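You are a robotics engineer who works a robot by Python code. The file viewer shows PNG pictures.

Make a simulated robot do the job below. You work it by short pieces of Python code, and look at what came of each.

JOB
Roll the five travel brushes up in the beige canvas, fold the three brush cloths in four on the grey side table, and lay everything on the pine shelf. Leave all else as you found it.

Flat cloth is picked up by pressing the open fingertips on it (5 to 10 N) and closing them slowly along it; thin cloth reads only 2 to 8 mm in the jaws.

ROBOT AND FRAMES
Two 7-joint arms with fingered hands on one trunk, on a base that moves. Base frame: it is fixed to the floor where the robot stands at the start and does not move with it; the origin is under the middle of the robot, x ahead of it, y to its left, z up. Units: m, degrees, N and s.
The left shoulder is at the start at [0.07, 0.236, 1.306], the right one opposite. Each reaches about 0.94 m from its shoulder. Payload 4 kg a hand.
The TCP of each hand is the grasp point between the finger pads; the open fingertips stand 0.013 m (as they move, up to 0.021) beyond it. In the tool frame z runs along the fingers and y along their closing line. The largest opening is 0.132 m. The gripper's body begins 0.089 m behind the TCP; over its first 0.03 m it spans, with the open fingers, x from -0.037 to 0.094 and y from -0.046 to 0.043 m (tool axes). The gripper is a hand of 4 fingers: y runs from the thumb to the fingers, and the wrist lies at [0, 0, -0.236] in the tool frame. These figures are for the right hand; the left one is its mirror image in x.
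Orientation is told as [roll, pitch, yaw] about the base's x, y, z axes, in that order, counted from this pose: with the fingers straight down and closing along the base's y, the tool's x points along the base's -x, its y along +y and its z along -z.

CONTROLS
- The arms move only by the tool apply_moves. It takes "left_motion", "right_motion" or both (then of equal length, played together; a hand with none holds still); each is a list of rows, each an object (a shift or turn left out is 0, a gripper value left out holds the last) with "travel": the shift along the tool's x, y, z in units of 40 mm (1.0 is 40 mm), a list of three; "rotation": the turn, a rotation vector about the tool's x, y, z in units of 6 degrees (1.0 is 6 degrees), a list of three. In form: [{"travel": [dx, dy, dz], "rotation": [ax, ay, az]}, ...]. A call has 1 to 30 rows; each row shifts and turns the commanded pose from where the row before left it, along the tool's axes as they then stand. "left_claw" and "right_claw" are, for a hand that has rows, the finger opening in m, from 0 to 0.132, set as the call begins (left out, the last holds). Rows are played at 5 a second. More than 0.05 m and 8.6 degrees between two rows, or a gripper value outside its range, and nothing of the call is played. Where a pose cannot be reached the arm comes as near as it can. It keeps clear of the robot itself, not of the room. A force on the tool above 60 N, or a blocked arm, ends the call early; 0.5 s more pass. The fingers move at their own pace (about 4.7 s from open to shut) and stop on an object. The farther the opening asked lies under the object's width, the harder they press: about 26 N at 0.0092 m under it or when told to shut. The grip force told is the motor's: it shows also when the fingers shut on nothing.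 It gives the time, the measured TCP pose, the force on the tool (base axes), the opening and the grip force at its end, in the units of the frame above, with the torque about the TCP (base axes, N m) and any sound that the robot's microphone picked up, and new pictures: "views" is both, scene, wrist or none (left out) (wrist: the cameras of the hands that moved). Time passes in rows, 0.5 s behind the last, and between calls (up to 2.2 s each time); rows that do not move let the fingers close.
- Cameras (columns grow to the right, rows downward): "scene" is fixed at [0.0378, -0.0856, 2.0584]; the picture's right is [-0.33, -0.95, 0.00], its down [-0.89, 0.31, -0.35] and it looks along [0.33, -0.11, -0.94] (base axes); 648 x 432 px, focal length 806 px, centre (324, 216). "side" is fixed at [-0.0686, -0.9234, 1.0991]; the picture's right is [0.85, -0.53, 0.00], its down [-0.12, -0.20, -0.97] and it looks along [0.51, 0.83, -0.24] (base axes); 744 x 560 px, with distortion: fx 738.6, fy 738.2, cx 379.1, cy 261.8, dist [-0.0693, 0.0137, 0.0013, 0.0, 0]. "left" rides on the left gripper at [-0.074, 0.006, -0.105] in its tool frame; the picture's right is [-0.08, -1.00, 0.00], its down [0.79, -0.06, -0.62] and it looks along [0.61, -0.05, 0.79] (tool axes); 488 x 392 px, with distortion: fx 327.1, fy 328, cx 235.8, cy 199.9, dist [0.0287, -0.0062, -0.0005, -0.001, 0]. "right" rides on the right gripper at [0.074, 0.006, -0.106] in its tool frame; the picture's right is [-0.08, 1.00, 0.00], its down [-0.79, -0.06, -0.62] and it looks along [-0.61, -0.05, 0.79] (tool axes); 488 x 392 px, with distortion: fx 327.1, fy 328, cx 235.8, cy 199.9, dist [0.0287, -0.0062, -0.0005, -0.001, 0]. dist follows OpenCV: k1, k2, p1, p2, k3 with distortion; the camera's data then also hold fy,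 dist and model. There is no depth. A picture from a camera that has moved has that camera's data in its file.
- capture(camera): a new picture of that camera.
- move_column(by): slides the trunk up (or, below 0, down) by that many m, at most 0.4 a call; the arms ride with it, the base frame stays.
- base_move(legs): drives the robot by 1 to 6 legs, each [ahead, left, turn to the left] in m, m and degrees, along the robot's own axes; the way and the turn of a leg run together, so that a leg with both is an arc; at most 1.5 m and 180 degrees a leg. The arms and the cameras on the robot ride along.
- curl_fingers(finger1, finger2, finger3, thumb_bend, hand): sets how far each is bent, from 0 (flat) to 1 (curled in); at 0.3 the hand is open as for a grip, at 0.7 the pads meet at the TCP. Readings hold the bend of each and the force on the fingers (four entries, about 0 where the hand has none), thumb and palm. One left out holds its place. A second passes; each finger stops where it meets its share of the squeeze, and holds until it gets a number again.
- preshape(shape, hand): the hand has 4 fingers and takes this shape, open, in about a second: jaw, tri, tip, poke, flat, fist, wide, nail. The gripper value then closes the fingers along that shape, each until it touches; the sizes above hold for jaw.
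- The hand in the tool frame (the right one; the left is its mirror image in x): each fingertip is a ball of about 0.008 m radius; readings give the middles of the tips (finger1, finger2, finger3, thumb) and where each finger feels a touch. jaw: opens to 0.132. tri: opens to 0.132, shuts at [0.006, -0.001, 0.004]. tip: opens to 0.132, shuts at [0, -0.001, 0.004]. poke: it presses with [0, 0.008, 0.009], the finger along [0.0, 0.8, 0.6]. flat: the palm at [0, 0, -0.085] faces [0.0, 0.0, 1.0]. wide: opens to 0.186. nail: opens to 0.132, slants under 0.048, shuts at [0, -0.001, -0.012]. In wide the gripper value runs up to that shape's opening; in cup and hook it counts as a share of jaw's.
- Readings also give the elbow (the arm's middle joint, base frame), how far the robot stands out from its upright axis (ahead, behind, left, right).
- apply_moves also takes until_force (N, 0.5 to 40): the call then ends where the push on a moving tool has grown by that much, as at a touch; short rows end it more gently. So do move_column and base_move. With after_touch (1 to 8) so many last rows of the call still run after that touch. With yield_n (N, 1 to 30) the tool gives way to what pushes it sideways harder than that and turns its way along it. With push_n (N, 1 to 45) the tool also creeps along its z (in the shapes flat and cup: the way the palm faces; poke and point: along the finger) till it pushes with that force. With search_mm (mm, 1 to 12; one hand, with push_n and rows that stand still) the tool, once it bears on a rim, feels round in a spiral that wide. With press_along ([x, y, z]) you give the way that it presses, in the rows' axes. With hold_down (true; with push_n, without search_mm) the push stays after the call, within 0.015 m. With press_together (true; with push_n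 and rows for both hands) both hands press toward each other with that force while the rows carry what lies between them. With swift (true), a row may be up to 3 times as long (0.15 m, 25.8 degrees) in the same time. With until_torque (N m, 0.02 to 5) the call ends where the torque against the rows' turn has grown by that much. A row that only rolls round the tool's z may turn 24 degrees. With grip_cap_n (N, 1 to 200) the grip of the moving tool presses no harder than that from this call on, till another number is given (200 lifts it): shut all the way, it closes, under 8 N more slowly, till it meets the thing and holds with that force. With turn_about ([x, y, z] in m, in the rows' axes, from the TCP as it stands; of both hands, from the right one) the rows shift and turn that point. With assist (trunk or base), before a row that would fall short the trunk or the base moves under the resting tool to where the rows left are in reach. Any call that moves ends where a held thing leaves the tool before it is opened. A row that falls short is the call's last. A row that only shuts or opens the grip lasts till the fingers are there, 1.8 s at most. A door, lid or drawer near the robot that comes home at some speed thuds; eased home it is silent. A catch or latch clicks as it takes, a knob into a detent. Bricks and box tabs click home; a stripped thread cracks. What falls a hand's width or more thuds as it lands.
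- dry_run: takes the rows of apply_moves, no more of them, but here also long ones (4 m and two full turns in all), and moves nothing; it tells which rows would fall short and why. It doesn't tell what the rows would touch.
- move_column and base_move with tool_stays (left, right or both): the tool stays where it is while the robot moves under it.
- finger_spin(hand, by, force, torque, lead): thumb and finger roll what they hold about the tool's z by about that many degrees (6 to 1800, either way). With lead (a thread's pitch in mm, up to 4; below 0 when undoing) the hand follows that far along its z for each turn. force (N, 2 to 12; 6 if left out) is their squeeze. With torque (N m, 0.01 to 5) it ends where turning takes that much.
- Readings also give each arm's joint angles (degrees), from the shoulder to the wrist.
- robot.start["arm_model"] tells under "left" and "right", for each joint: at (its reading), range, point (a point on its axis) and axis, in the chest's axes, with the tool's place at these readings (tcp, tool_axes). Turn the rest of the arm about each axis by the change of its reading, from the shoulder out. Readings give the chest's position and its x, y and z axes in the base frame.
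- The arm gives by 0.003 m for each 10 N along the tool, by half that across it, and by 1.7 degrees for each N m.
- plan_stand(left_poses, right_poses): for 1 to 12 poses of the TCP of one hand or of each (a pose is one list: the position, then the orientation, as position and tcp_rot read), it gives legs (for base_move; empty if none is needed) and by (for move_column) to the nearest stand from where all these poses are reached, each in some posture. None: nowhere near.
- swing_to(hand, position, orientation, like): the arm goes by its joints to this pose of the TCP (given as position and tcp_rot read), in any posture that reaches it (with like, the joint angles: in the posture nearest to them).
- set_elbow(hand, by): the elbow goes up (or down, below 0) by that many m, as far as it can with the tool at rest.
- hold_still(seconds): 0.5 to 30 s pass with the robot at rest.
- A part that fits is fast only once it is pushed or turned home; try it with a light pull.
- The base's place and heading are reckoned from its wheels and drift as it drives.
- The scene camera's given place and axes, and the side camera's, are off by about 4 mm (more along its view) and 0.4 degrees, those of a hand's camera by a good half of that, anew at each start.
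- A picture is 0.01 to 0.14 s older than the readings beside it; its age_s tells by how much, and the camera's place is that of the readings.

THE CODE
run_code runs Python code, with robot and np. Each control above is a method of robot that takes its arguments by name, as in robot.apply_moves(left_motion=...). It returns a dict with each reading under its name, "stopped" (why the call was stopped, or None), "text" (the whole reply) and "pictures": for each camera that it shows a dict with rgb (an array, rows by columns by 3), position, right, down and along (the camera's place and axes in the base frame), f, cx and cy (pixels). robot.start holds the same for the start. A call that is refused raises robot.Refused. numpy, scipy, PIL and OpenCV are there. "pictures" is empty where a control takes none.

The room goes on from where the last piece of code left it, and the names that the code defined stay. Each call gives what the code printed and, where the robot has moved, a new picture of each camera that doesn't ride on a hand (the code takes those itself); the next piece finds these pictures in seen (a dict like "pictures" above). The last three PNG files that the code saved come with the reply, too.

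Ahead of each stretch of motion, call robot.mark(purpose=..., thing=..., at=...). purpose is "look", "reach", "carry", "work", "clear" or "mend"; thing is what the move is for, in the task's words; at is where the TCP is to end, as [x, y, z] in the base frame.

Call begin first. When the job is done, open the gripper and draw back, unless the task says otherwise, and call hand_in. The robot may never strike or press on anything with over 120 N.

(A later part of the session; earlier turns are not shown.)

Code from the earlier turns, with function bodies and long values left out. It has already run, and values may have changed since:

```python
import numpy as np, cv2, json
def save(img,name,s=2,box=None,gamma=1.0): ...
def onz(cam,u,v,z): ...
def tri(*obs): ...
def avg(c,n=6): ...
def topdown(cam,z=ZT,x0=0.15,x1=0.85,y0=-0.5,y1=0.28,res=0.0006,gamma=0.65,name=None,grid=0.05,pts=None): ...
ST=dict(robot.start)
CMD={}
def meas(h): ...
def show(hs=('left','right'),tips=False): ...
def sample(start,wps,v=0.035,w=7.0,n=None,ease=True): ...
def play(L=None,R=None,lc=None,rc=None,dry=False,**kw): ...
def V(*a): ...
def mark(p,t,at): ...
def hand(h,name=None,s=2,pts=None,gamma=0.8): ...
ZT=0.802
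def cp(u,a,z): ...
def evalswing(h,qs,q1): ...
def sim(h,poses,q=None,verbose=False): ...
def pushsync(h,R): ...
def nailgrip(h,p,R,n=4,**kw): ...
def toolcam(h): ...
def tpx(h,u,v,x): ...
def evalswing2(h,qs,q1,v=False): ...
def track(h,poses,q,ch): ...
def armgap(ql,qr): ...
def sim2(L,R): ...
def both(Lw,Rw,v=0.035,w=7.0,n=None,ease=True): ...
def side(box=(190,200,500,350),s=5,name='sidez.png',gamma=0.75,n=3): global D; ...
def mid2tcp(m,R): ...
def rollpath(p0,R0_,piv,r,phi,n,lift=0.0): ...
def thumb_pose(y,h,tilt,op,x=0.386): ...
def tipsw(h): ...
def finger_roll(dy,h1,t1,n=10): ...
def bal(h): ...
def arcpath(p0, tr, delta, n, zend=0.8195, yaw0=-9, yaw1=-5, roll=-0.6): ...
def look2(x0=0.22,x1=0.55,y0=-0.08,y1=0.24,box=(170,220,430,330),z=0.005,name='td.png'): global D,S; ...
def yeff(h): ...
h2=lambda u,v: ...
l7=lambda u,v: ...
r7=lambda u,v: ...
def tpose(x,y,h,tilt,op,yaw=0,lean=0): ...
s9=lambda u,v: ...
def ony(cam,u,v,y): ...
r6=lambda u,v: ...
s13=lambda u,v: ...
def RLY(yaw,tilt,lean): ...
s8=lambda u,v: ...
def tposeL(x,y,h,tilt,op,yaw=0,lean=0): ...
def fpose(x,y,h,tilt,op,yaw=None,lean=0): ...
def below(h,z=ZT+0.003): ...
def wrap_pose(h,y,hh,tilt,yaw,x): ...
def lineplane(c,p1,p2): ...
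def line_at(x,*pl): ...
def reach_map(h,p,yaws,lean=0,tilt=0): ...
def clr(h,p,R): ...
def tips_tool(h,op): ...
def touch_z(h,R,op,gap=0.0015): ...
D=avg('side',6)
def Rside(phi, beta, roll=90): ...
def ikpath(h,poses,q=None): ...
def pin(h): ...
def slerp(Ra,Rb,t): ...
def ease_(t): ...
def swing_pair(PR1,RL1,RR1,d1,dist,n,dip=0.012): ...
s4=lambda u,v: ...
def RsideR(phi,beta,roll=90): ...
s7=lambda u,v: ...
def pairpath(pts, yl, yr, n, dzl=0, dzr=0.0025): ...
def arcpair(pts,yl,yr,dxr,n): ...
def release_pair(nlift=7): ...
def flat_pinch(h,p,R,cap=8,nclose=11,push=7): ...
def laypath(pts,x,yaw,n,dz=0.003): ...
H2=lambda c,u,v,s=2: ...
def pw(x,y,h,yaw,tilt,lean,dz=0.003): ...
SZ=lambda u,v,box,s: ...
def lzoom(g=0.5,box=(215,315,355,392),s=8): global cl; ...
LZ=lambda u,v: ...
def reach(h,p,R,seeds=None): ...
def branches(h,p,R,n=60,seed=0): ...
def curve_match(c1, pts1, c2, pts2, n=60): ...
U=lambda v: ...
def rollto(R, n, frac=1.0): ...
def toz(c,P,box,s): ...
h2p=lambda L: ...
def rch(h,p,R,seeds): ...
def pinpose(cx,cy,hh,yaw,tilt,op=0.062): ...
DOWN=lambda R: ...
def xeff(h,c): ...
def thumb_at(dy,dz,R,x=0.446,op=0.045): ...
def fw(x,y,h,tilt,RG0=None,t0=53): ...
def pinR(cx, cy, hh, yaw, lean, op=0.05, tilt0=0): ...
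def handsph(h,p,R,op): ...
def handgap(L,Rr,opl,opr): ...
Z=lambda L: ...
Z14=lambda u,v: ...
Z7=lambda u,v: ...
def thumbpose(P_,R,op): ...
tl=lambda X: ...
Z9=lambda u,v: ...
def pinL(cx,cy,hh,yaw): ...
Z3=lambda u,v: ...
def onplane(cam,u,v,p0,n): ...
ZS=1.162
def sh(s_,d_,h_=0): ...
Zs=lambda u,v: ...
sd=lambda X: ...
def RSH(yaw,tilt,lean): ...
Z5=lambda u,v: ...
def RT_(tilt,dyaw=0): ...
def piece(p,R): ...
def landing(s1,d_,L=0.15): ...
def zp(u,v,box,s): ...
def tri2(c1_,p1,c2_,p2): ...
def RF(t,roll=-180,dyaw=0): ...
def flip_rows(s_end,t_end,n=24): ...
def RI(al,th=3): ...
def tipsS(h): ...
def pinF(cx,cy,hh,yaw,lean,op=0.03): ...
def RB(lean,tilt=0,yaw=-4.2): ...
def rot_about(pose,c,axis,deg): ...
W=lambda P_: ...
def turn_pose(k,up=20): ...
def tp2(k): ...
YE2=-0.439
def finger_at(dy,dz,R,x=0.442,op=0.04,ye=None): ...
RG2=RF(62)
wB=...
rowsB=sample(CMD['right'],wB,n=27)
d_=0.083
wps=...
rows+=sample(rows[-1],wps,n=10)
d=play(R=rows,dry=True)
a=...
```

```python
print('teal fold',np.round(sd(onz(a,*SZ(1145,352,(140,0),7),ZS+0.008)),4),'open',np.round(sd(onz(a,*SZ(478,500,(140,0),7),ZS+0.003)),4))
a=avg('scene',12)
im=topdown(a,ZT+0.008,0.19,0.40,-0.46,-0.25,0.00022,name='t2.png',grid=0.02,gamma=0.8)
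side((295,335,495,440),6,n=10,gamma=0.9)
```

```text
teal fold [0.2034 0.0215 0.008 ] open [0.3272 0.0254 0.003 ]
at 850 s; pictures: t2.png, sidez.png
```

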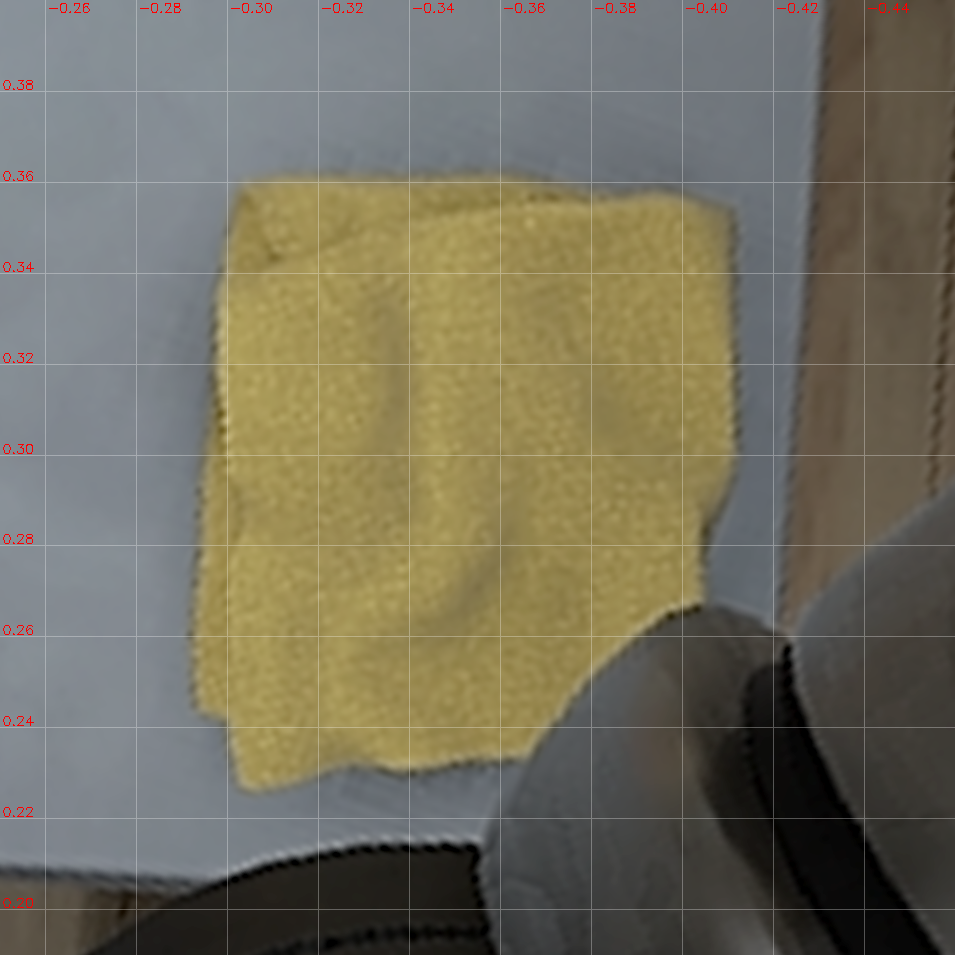

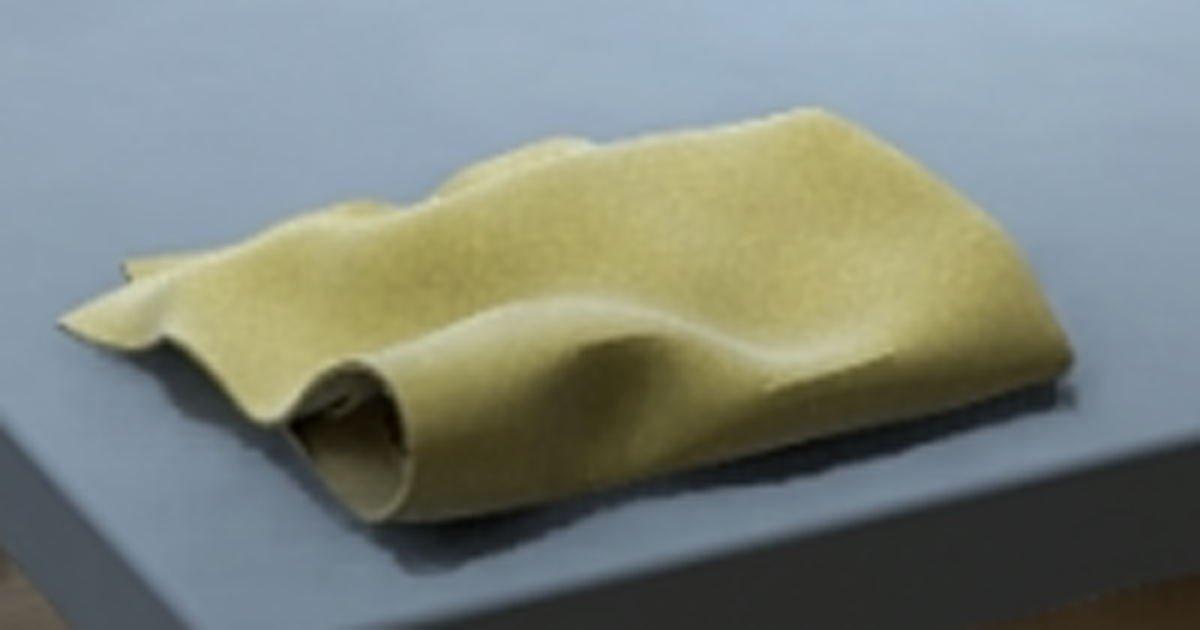

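```python
def edge_y(x): return YE2+0.0734*(0.442-x)
for xg in (0.297,0.34):
    pY=(V(0.297,-0.335,0.8245+0.022),RF(-1.8,-180,3))
    pE=(V(xg,-0.335-0.047-0.0734*(xg-0.297),0.8245),RF(-1.8,-180,0))
    wps=[(V(0.51,-0.295,1.24),RF(28,-180,-10)),(V(0.42,-0.305,1.16),RF(24,-180,-12)),(V(0.37,-0.325,1.0),RF(10,-180,-5)),(pY[0]+V(0.01,0,0.04),RF(0,-180,2)),pY]
    rowsA=sample(CMD['right'],wps,n=22)
    q=sim('right',rowsA);rowsB=sample(pY,[pE],n=3);q=sim('right',rowsB,q)
    pre=finger_at(-0.054,-0.022,RG2,x=xg-0.004,ye=edge_y(xg));fin=finger_at(-0.0145,-0.003,RG2,x=xg,op=0.012,ye=edge_y(xg))
    rowsC=sample(pE,[(pE[0]+V(0,-0.03,0.04),RF(20)),(V(xg,-0.47,0.86),RF(50)),pre,fin],n=12);q=sim('right',rowsC,q)
    d=play(R=sample(CMD['right'],wps,n=14,ease=False)+rowsB+rowsC,dry=True)
```

```text
sim right end q [ 105.   68. -145.  133.  -56.  -23. -122.] err 0.0 {'shelf': 0.063, 'wall': 0.094, 'table': 0.106}
sim right end q [ 103.   76. -145.  127.  -54.  -22. -133.] err 0.0 {'shelf': 0.173, 'wall': 0.377, 'table': 0.084}
sim right end q [ -64.   96.   -2.   87.   -4.   59. -158.] err 0.372 {'shelf': 0.178, 'wall': 0.37, 'table': 0.091}
right hand would fall short: row 26, 27, 28 (row 26: joint 7 at its end (1 is at the shoulder); short by 0.013 m and 5.0 degrees; another posture of the arm reaches the last pose; with assist the robot looks for a place from which the rows are in reach)
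right fingertips at the last pose, as now bent (base frame): [[0.32, -0.447, 0.792], [0.298, -0.444, 0.791], [0.275, -0.443, 0.792], [0.299, -0.427, 0.828]]
sim right end q [ 105.   68. -145.  133.  -56.  -23. -122.] err 0.0 {'shelf': 0.063, 'wall': 0.094, 'table': 0.106}
sim right end q [ 105.   70. -145.  121.  -52.  -17. -132.] err 0.0 {'shelf': 0.136, 'wall': 0.334, 'table': 0.084}
sim right end q [ -64.   99.   -0.   87.   -1.   57. -152.] err 0.502 {'shelf': 0.139, 'wall': 0.328, 'table': 0.093}
right hand would fall short: row 26, 27, 28 (row 26: joint 1 at its end (1 is at the shoulder); short by 0.006 m and 2.0 degrees; another posture of the arm reaches the last pose; with assist the robot looks for a place from which the rows are in reach)
right fingertips at the last pose, as now bent (base frame): [[0.363, -0.45, 0.792], [0.341, -0.448, 0.791], [0.318, -0.447, 0.792], [0.342, -0.43, 0.829]]
at 850 s; pictures: scene, side
```

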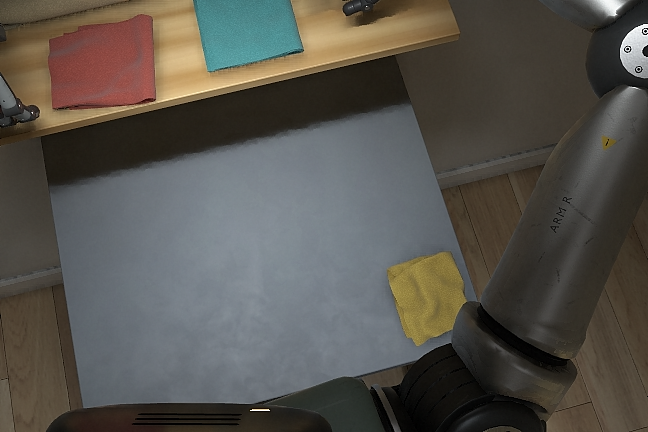

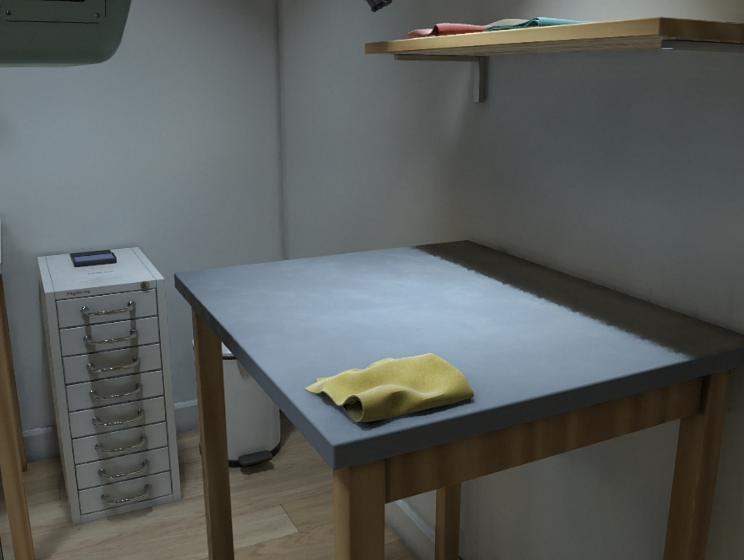

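```python
for xg in (0.40,0.42,0.44):
    pY=(V(0.297,-0.335,0.8245+0.022),RF(-1.8,-180,3))
    pE=(V(xg,-0.335-0.047-0.0734*(xg-0.297),0.8245),RF(-1.8,-180,0))
    wps=[(V(0.51,-0.295,1.24),RF(28,-180,-10)),(V(0.42,-0.305,1.16),RF(24,-180,-12)),(V(0.37,-0.325,1.0),RF(10,-180,-5)),(pY[0]+V(0.01,0,0.04),RF(0,-180,2)),pY]
    rowsA=sample(CMD['right'],wps,n=22)
    q=sim('right',rowsA);rowsB=sample(pY,[pE],n=3);q=sim('right',rowsB,q)
    pre=finger_at(-0.054,-0.022,RG2,x=xg-0.004,ye=edge_y(xg));fin=finger_at(-0.0145,-0.003,RG2,x=xg,op=0.012,ye=edge_y(xg))
    rowsC=sample(pE,[(pE[0]+V(0,-0.025,0.04),RF(15,-180,-6)),(V(xg,-0.475,0.86),RF(48,-180,-6)),pre,fin],n=13);q=sim('right',rowsC,q)
    d=play(R=sample(CMD['right'],wps,n=14,ease=False)+rowsB+rowsC,dry=True)
```

```text
sim right end q [ 105.   68. -145.  133.  -56.  -23. -122.] err 0.0 {'shelf': 0.063, 'wall': 0.094, 'table': 0.106}
sim right end q [ 103.   62. -142.  112.  -51.   -9. -132.] err 0.0 {'shelf': 0.083, 'wall': 0.273, 'table': 0.084}
sim right end q [  58.   68. -118.   57.  -10.   77. -154.] err 0.0 {'shelf': 0.086, 'wall': 0.269, 'table': 0.08}
every row is in reach
right fingertips at the last pose, as now bent (base frame): [[0.423, -0.455, 0.792], [0.4, -0.452, 0.791], [0.377, -0.451, 0.792], [0.402, -0.435, 0.829]]
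sim right end q [ 105.   68. -145.  133.  -56.  -23. -122.] err 0.0 {'shelf': 0.063, 'wall': 0.094, 'table': 0.106}
sim right end q [ 103.   60. -141.  108.  -51.   -7. -132.] err 0.0 {'shelf': 0.066, 'wall': 0.253, 'table': 0.084}
sim right end q [  58.   65. -116.   52.  -11.   79. -154.] err 0.0 {'shelf': 0.068, 'wall': 0.249, 'table': 0.08}
every row is in reach
right fingertips at the last pose, as now bent (base frame): [[0.443, -0.456, 0.792], [0.421, -0.454, 0.792], [0.398, -0.453, 0.792], [0.422, -0.436, 0.829]]
sim right end q [ 105.   68. -145.  133.  -56.  -23. -122.] err 0.0 {'shelf': 0.063, 'wall': 0.094, 'table': 0.106}
sim right end q [ 102.   58. -140.  105.  -51.   -4. -133.] err 0.0 {'shelf': 0.048, 'wall': 0.233, 'table': 0.084}
sim right end q [  57.   61. -115.   47.  -12.   82. -153.] err 0.0 {'shelf': 0.051, 'wall': 0.229, 'table': 0.08}
every row is in reach
right fingertips at the last pose, as now bent (base frame): [[0.464, -0.458, 0.792], [0.441, -0.455, 0.792], [0.418, -0.454, 0.792], [0.442, -0.437, 0.829]]
at 850 s; pictures: scene, side
```

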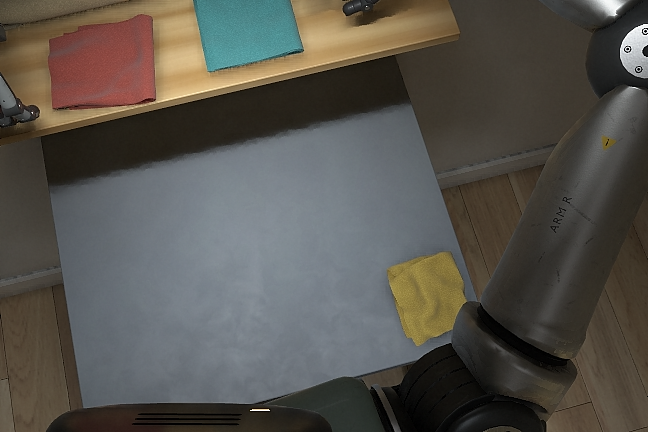

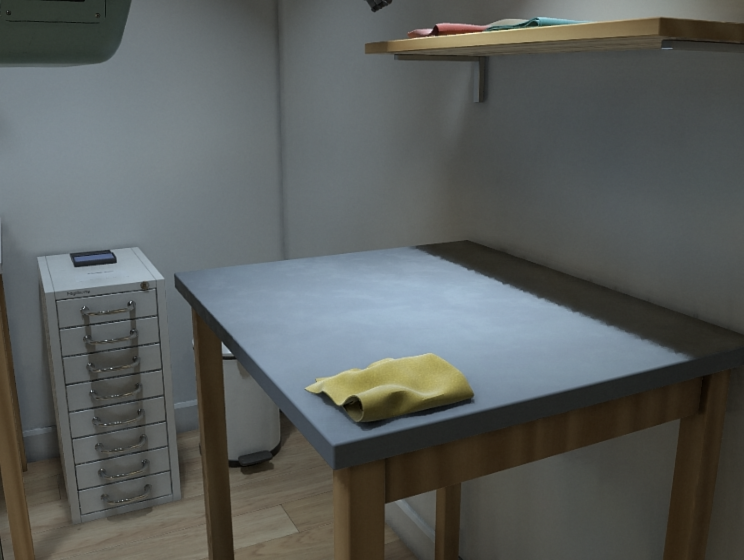

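```python
xg=0.41
pY=(V(0.297,-0.341,0.8245+0.016),RF(-1.5,-180,3))
wps=[(V(0.51,-0.295,1.24),RF(28,-180,-10)),(V(0.42,-0.305,1.16),RF(24,-180,-12)),(V(0.37,-0.325,1.0),RF(10,-180,-5)),(pY[0]+V(0.01,0,0.04),RF(0,-180,2)),pY]
rowsA=sample(CMD['right'],wps,n=24)
q=sim('right',rowsA)
d=play(R=rowsA,dry=True)
if 'every row' in d['text']:
    mark('reach','yellow brush cloth',pY[0])
    r=play(R=rowsA,rc=0.028)
    show(('right',),True);print(tipsw('right').round(4))
    cr=hand('right','r.png',s=2,gamma=0.9)
    side((280,290,520,440),5)
```

```text
sim right end q [ 104.   69. -145.  132.  -55.  -23. -125.] err 0.0 {'shelf': 0.063, 'wall': 0.093, 'table': 0.1}
every row is in reach
right fingertips at the last pose, as now bent (base frame): [[0.32, -0.361, 0.834], [0.297, -0.361, 0.833], [0.274, -0.36, 0.834], [0.298, -0.32, 0.834]]
t 855.3 stopped None chest z 1.3048
right [0.2974, -0.34, 0.8383] [1.5, 0.4, 178.6] F [-0.1, 0.0, -0.4] open 0.0267 grip 0.1 ff [0.1, 0.0, 0.1, 0.0, 0.0, 0.0] q [86.6, 74.2, -123.3, 132.3, -62.9, -25.7, -125.9] cmd-meas [-0.4 -1.   2.2] {'shelf': 0.176, 'wall': 0.383, 'table': 0.1}
   tips [[0.0228, 0.022, 0.0053], [0.0, 0.0222, 0.0058], [-0.0236, 0.0219, 0.0047], [0.0001, -0.0231, 0.0045]] bend [0.62, 0.62, 0.62, 0.62]
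[[ 0.3197 -0.3627  0.0317]
 [ 0.2969 -0.3623  0.0311]
 [ 0.2733 -0.3614  0.032 ]
 [ 0.2981 -0.317   0.0312]]
at 855 s; pictures: scene, side, r.png, sidez.png
```

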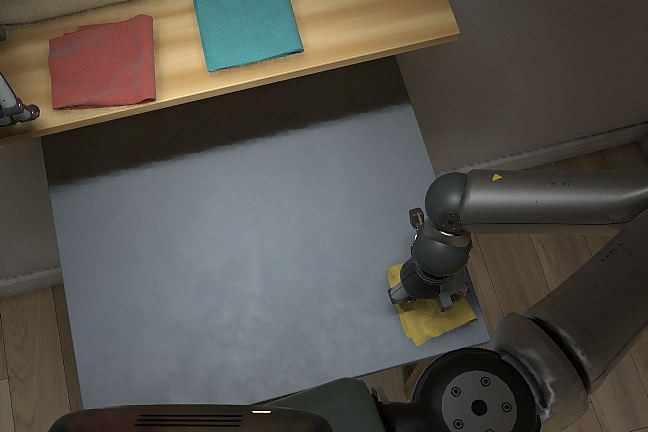

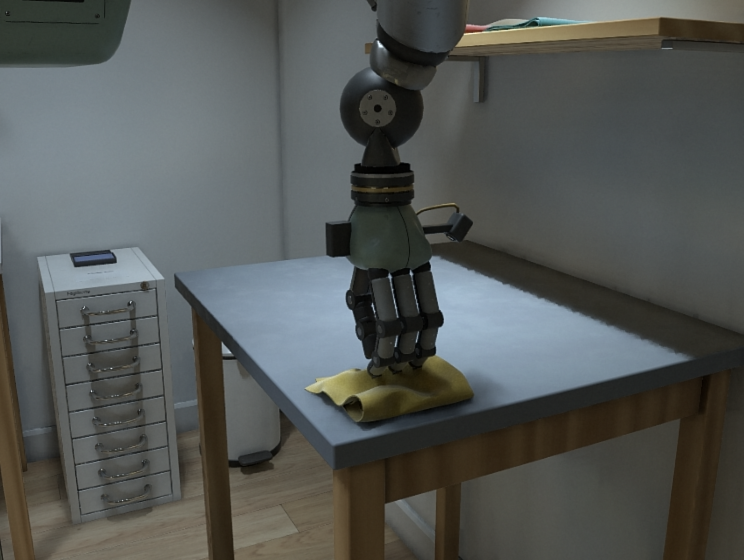

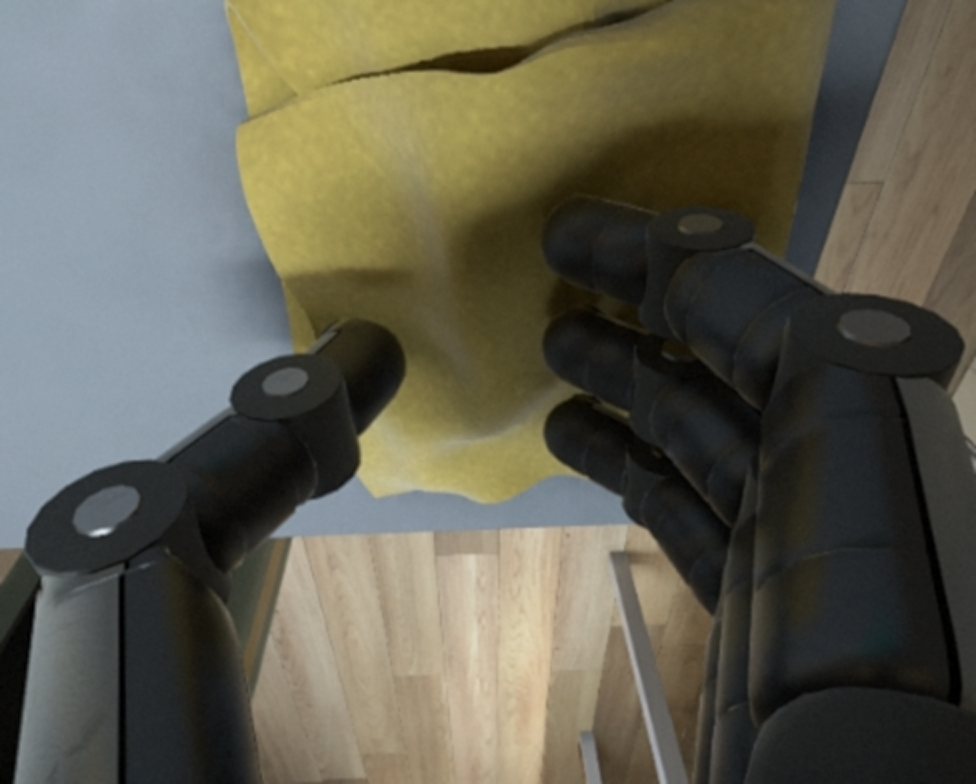

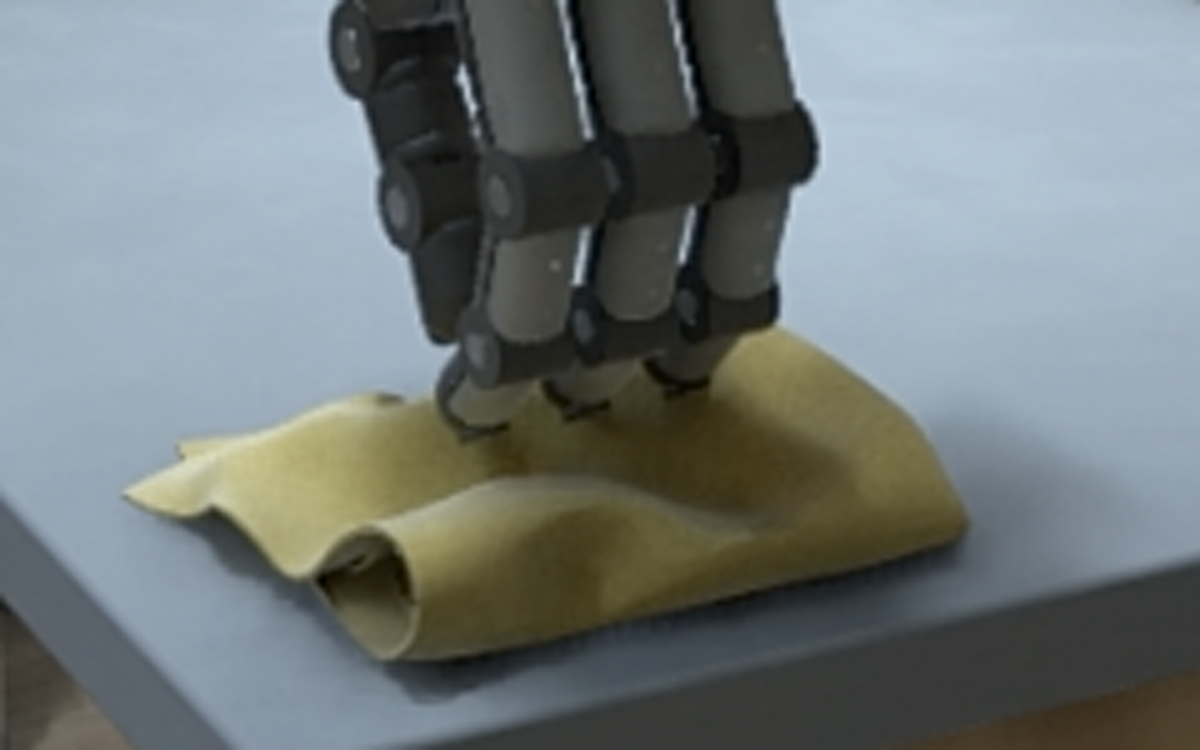

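```python
p1=(V(0.297,-0.341,0.8255),RF(-0.8,-180,3));p2=(V(xg,-0.341-0.0550,0.8255),RF(-0.8,-180,0))
rows=sample(CMD['right'],[p1],n=3,ease=False)+[p1]*4+sample(p1,[p2],n=13)
d=play(R=rows,dry=True)
if 'every row' in d['text']:
    mark('work','yellow brush cloth',p2[0])
    r=play(R=rows,push_n=4,press_along=DOWN(p1[1]))
    show(('right',),True);print(tipsw('right').round(4),ST['right_wrist_torque'])
    cr=hand('right','r.png',s=2,gamma=0.9)
    side((400,290,640,440),5)
    a=avg('scene',8);bs=(360,170,510,280);save(a['rgb'],'s.png',7,bs,0.6)
```

```text
every row is in reach
right fingertips at the last pose, as now bent (base frame): [[0.432, -0.42, 0.819], [0.409, -0.418, 0.818], [0.386, -0.416, 0.819], [0.413, -0.373, 0.819]]
t 859.7 stopped None chest z 1.3045
right [0.4102, -0.3952, 0.8189] [1.1, 0.4, 175.6] F [-0.9, 0.3, 3.5] open 0.0285 grip 0.0 ff [0.0, 0.1, 0.0, 0.1, 0.0, 0.1] q [85.8, 68.3, -118.2, 108.9, -60.1, -12.6, -137.7] cmd-meas [0. 0. 0.] {'shelf': 0.077, 'wall': 0.267, 'table': 0.081}
   tips [[0.0228, 0.022, 0.0053], [-0.0005, 0.0225, 0.0053], [-0.0236, 0.0219, 0.0047], [0.0001, -0.0238, 0.0029]] bend [0.61, 0.61, 0.61, 0.61]
[[ 0.4313 -0.419   0.0122]
 [ 0.408  -0.4177  0.012 ]
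 [ 0.385  -0.4153  0.0125]
 [ 0.4121 -0.3715  0.0135]] [-0.04, 0.05, 0.0]
at 860 s; pictures: scene, side, r.png, sidez.png, s.png
```

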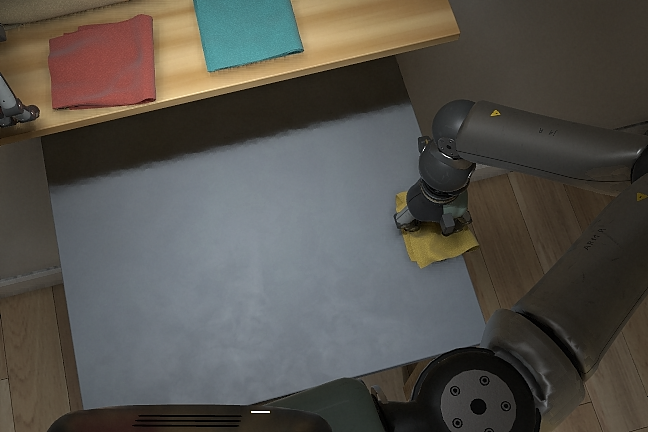

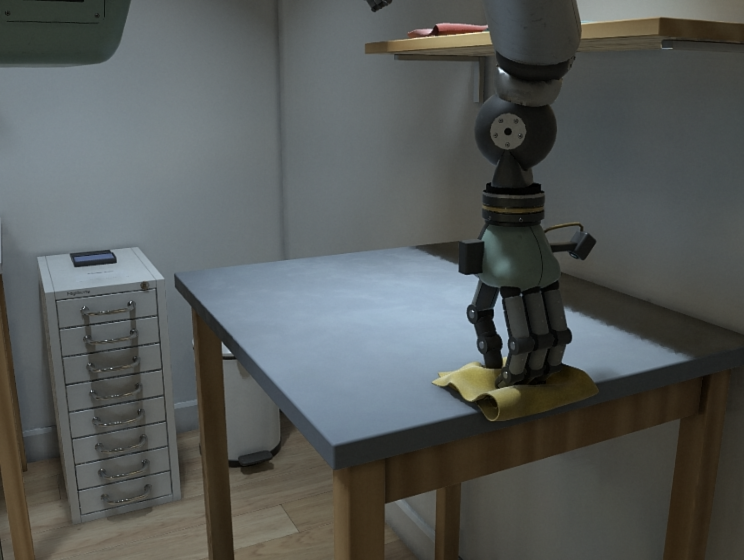

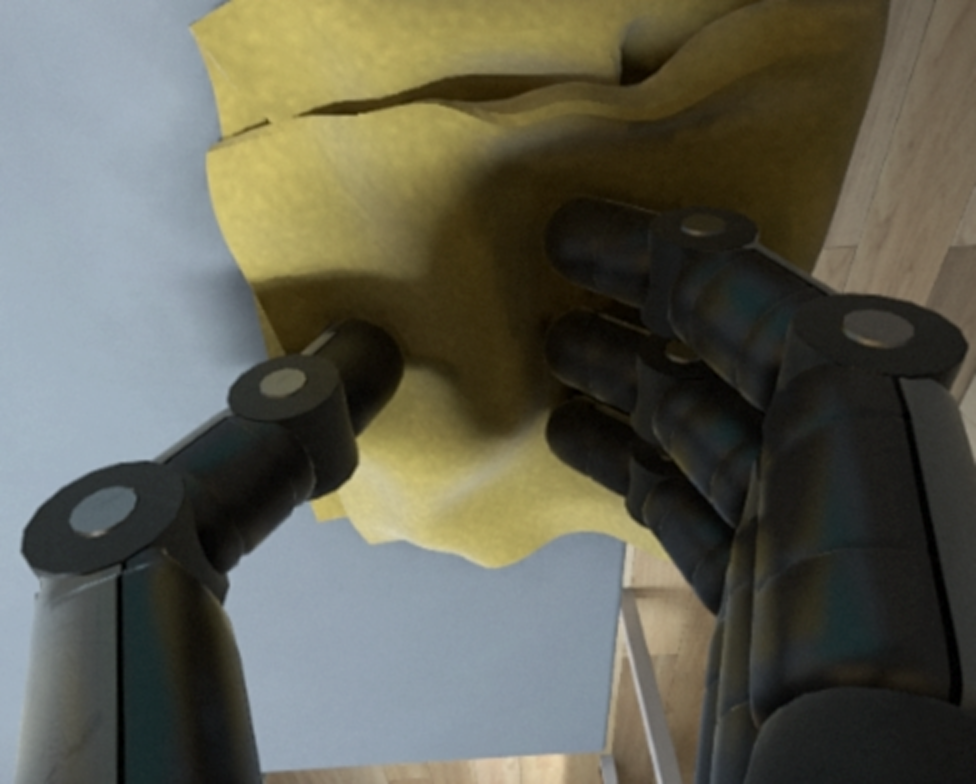

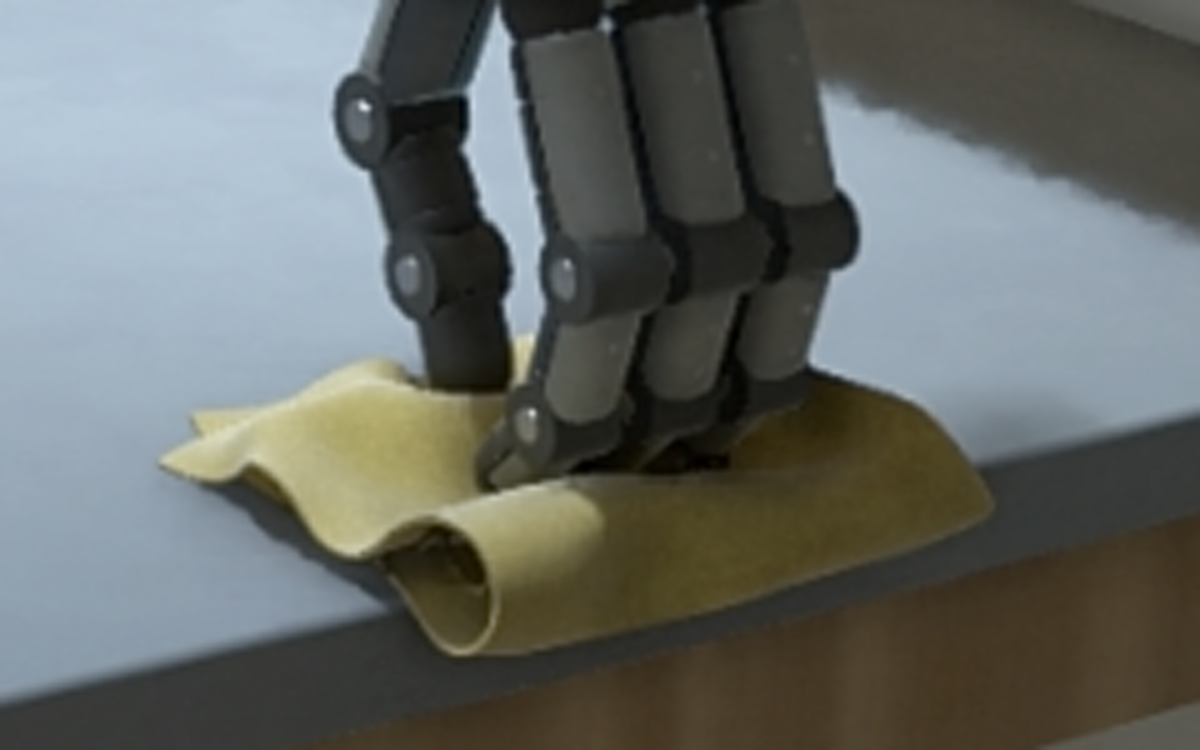

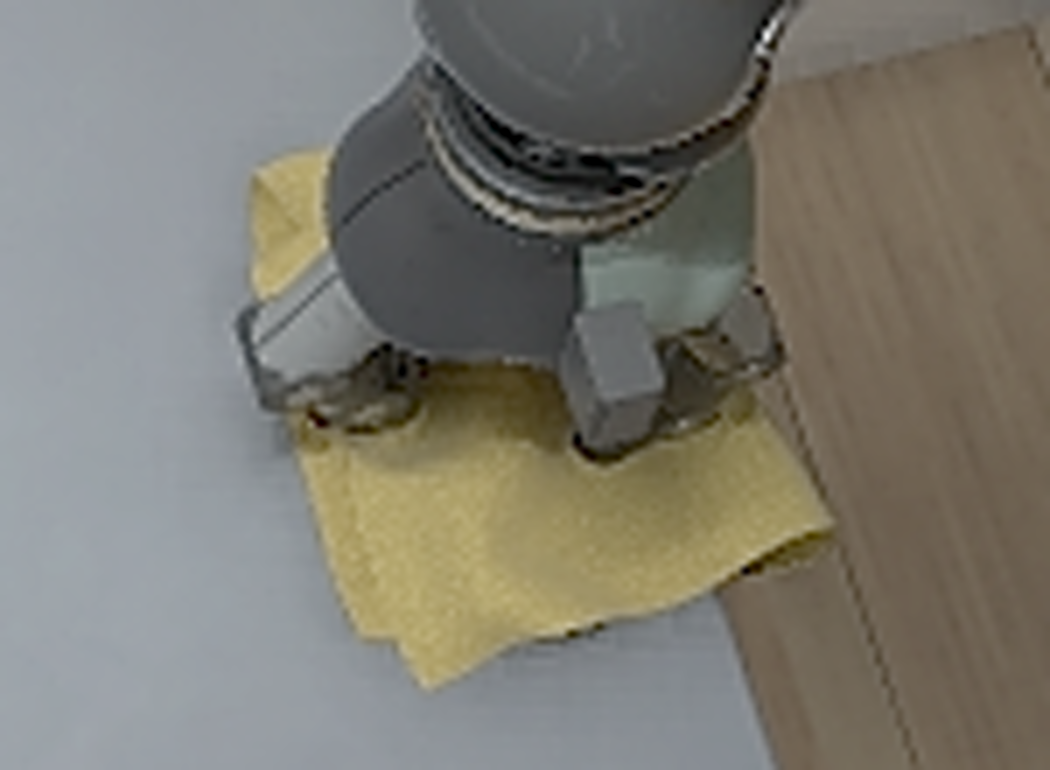

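```python
cur=CMD['right'];c2p=(cur[0]+V(0,-0.004,0),cur[1]);up=(c2p[0]+V(0,0.002,0.032),RF(3))
rows1=sample(cur,[c2p],n=2,ease=False)+sample(c2p,[up],n=3,ease=False)
ye=edge_y(xg)
pre=finger_at(-0.058,-0.022,RG2,x=xg-0.006,op=0.046,ye=ye)
rows2=sample(up,[(up[0]+V(0,-0.025,0.022),RF(18,-180,-6)),(V(xg-0.004,-0.478,0.865),RF(48,-180,-6)),pre],n=16)
q=sim('right',rows1+rows2)
d=play(R=rows1+rows2,dry=True)
if 'every row' in d['text']:
    mark('reach','yellow brush cloth',pre[0])
    r=play(R=rows1);r=play(R=rows2,rc=0.046)
    show(('right',),True);print(tipsw('right').round(4))
    cr=hand('right','r.png',s=2,gamma=0.8)
    side((400,310,700,480),4)
    a=avg('scene',8);bs=(370,170,520,280);save(a['rgb'],'s.png',7,bs,0.6)
```

```text
sim right end q [  54.   61. -114.   41.  -23.   87. -167.] err 0.0 {'shelf': 0.074, 'wall': 0.262, 'table': 0.079}
every row is in reach
right fingertips at the last pose, as now bent (base frame): [[0.428, -0.493, 0.787], [0.405, -0.491, 0.787], [0.382, -0.489, 0.787], [0.406, -0.471, 0.828]]
t 864.8 stopped None chest z 1.3041
right [0.4046, -0.485, 0.8077] [-62.1, -0.2, 175.9] F [0.0, 0.3, -0.2] open 0.045 grip 0.0 ff [0.1, 0.0, 0.0, 0.1, 0.0, 0.0] q [54.5, 63.5, -115.4, 44.7, -13.5, 85.3, -158.7] cmd-meas [0.1 0.5 2. ] {'shelf': 0.249, 'wall': 0.264, 'table': 0.11}
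   tips [[0.0234, 0.0307, 0.0061], [0.0, 0.0318, 0.0048], [-0.0231, 0.0312, 0.005], [0.0011, -0.0323, 0.003]] bend [0.56, 0.56, 0.56, 0.56]
[[ 0.4272 -0.4956 -0.0244]
 [ 0.4037 -0.4956 -0.0246]
 [ 0.3807 -0.4935 -0.0241]
 [ 0.4071 -0.4674  0.0328]]
at 865 s; pictures: scene, side, r.png, sidez.png, s.png
```

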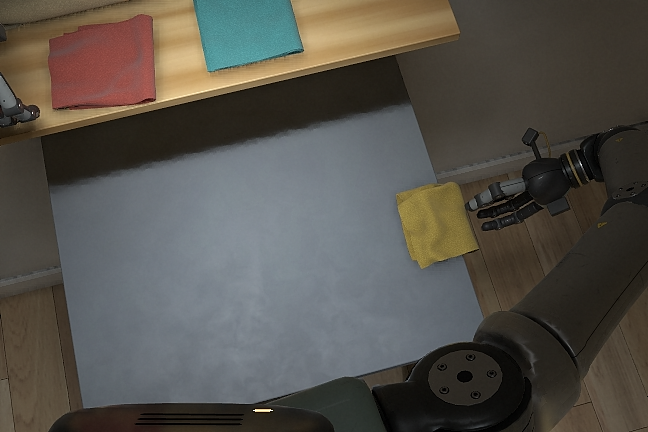

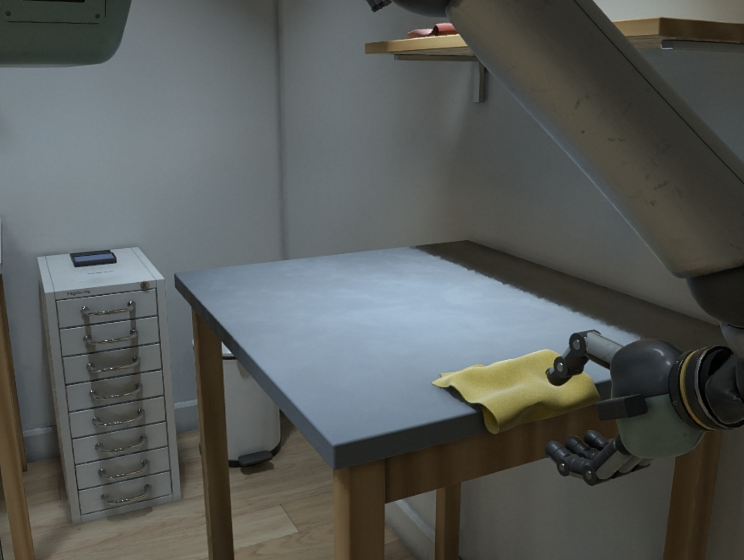

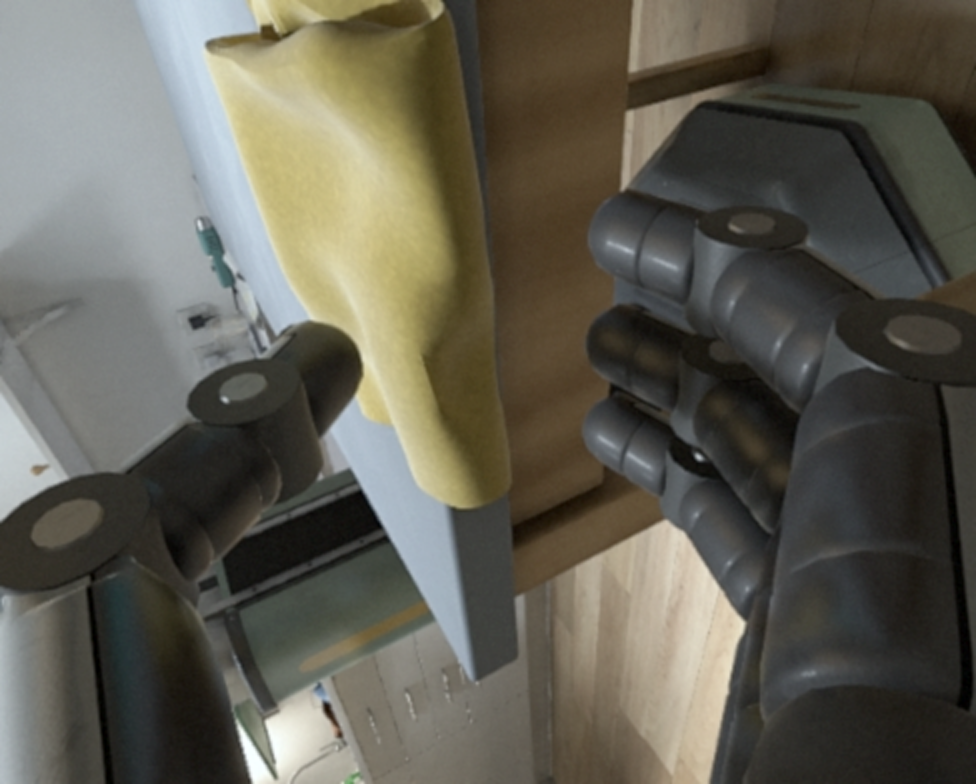

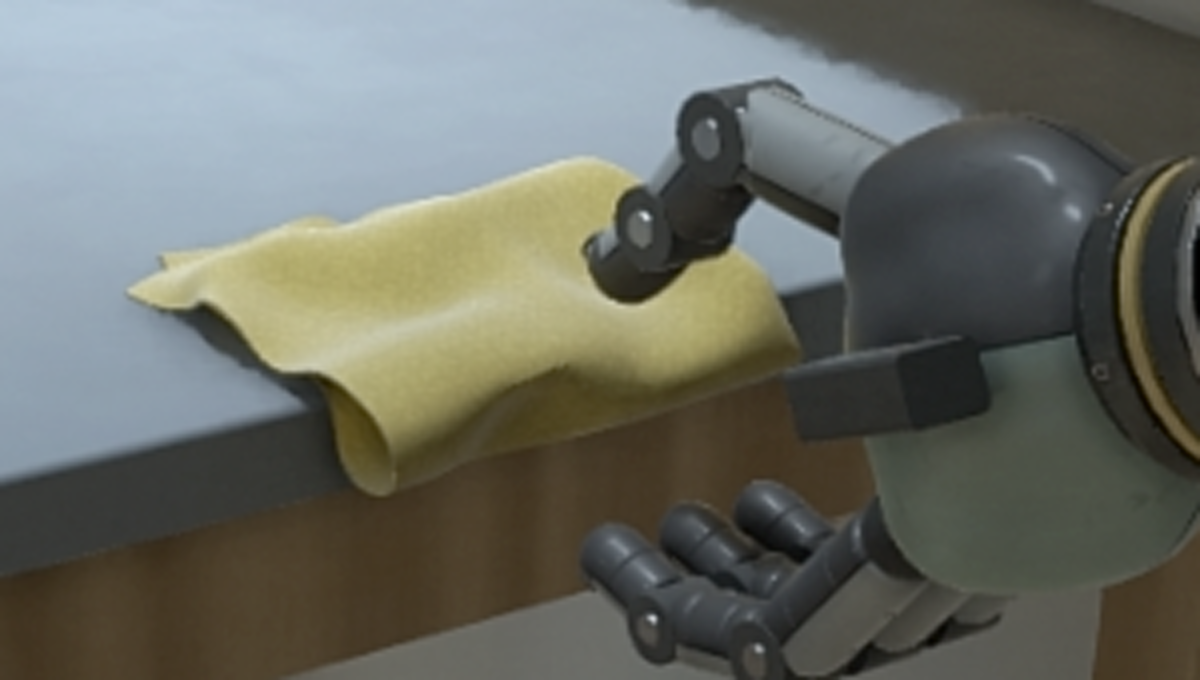

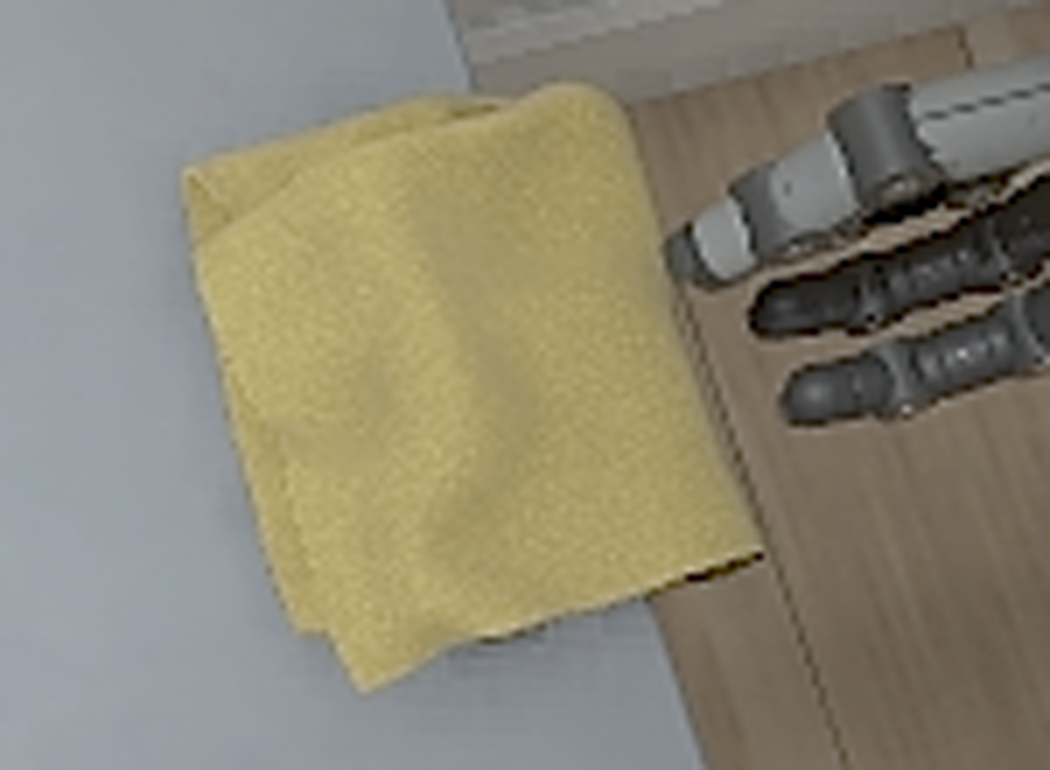

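```python
n_,e=tri((a,*SZ(745,562,bs,7)),(D,*SZ(380,495,(400,310),4)));f_,e2=tri((a,*SZ(605,100,bs,7)),(D,*SZ(800,360,(400,310),4)))
print(n_,e,f_,e2)
x_=float((n_[0]+f_[0])/2-0.002+0.001);print(x_)
assert 0.395<x_<0.42 and n_[2]>0.783
ye=edge_y(x_)
fa=lambda dy,dz,op=0.046: finger_at(dy,dz,RG2,x=x_,op=op,ye=ye)
fin=fa(-0.0145,-0.002,0.014)
mark('reach','yellow brush cloth',fin[0])
rows=sample(CMD['right'],[fa(-0.040,-0.0255),fa(-0.020,-0.0245),fa(-0.0150,-0.016),fa(-0.0150,-0.007)],n=9)
r=play(R=rows)
show(('right',));print(tipsw('right').round(4))
hand('right','r0.png',s=2,gamma=0.8)
if not r['stopped'] and np.linalg.norm(ST['right_force'])<3:
    rows=sample(CMD['right'],[fin],n=4,ease=False)
    r=play(R=rows+[fin],rc=0.014,grip_cap_n=8)
    show(('right',),True);print(tipsw('right').round(4))
    cr=hand('right','r.png',s=2,gamma=0.8)
    side((400,310,700,480),4)
```

```text
[ 0.3456 -0.4571  0.7892] [0.0014, 0.0014] [ 0.4654 -0.4698  0.7975] [0.0012, 0.0012]
0.40449999999999997
t 866.8 stopped None chest z 1.3041
right [0.4059, -0.4412, 0.8232] [-62.1, -0.2, 175.9] F [-0.1, 0.5, -0.7] open 0.045 grip 0.1 ff [0.0, 0.1, 0.0, 0.0, 0.0, 0.1] q [61.3, 69.2, -117.4, 60.9, -16.4, 75.0, -158.3] cmd-meas [-0.7  0.1  1.5] {'shelf': 0.239, 'wall': 0.266, 'table': 0.079}
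[[ 0.4285 -0.4518 -0.0089]
 [ 0.405  -0.4518 -0.0091]
 [ 0.382  -0.4497 -0.0086]
 [ 0.4084 -0.4236  0.0483]]
t 868.3 stopped None chest z 1.3041
right [0.4046, -0.4486, 0.814] [-62.1, -0.2, 175.9] F [-0.4, 0.0, 0.0] open 0.0153 grip 6.1 ff [0.1, 0.1, 0.0, 0.1, 0.0, 0.1] q [58.6, 67.6, -116.3, 57.2, -15.0, 77.0, -158.1] cmd-meas [0.1 0.5 1.6] {'shelf': 0.243, 'wall': 0.267, 'table': 0.08}
   tips [[0.0232, 0.011, 0.0037], [-0.0004, 0.0117, 0.0024], [-0.0231, 0.0134, 0.0034], [-0.0006, -0.0108, 0.0008]] bend [0.69, 0.68, 0.68, 0.66]
[[ 0.4276 -0.4521  0.0005]
 [ 0.4039 -0.4519  0.0005]
 [ 0.3813 -0.4502 -0.0014]
 [ 0.4044 -0.4428  0.0212]]
at 868 s; pictures: scene, side, r0.png, r.png, sidez.png
```

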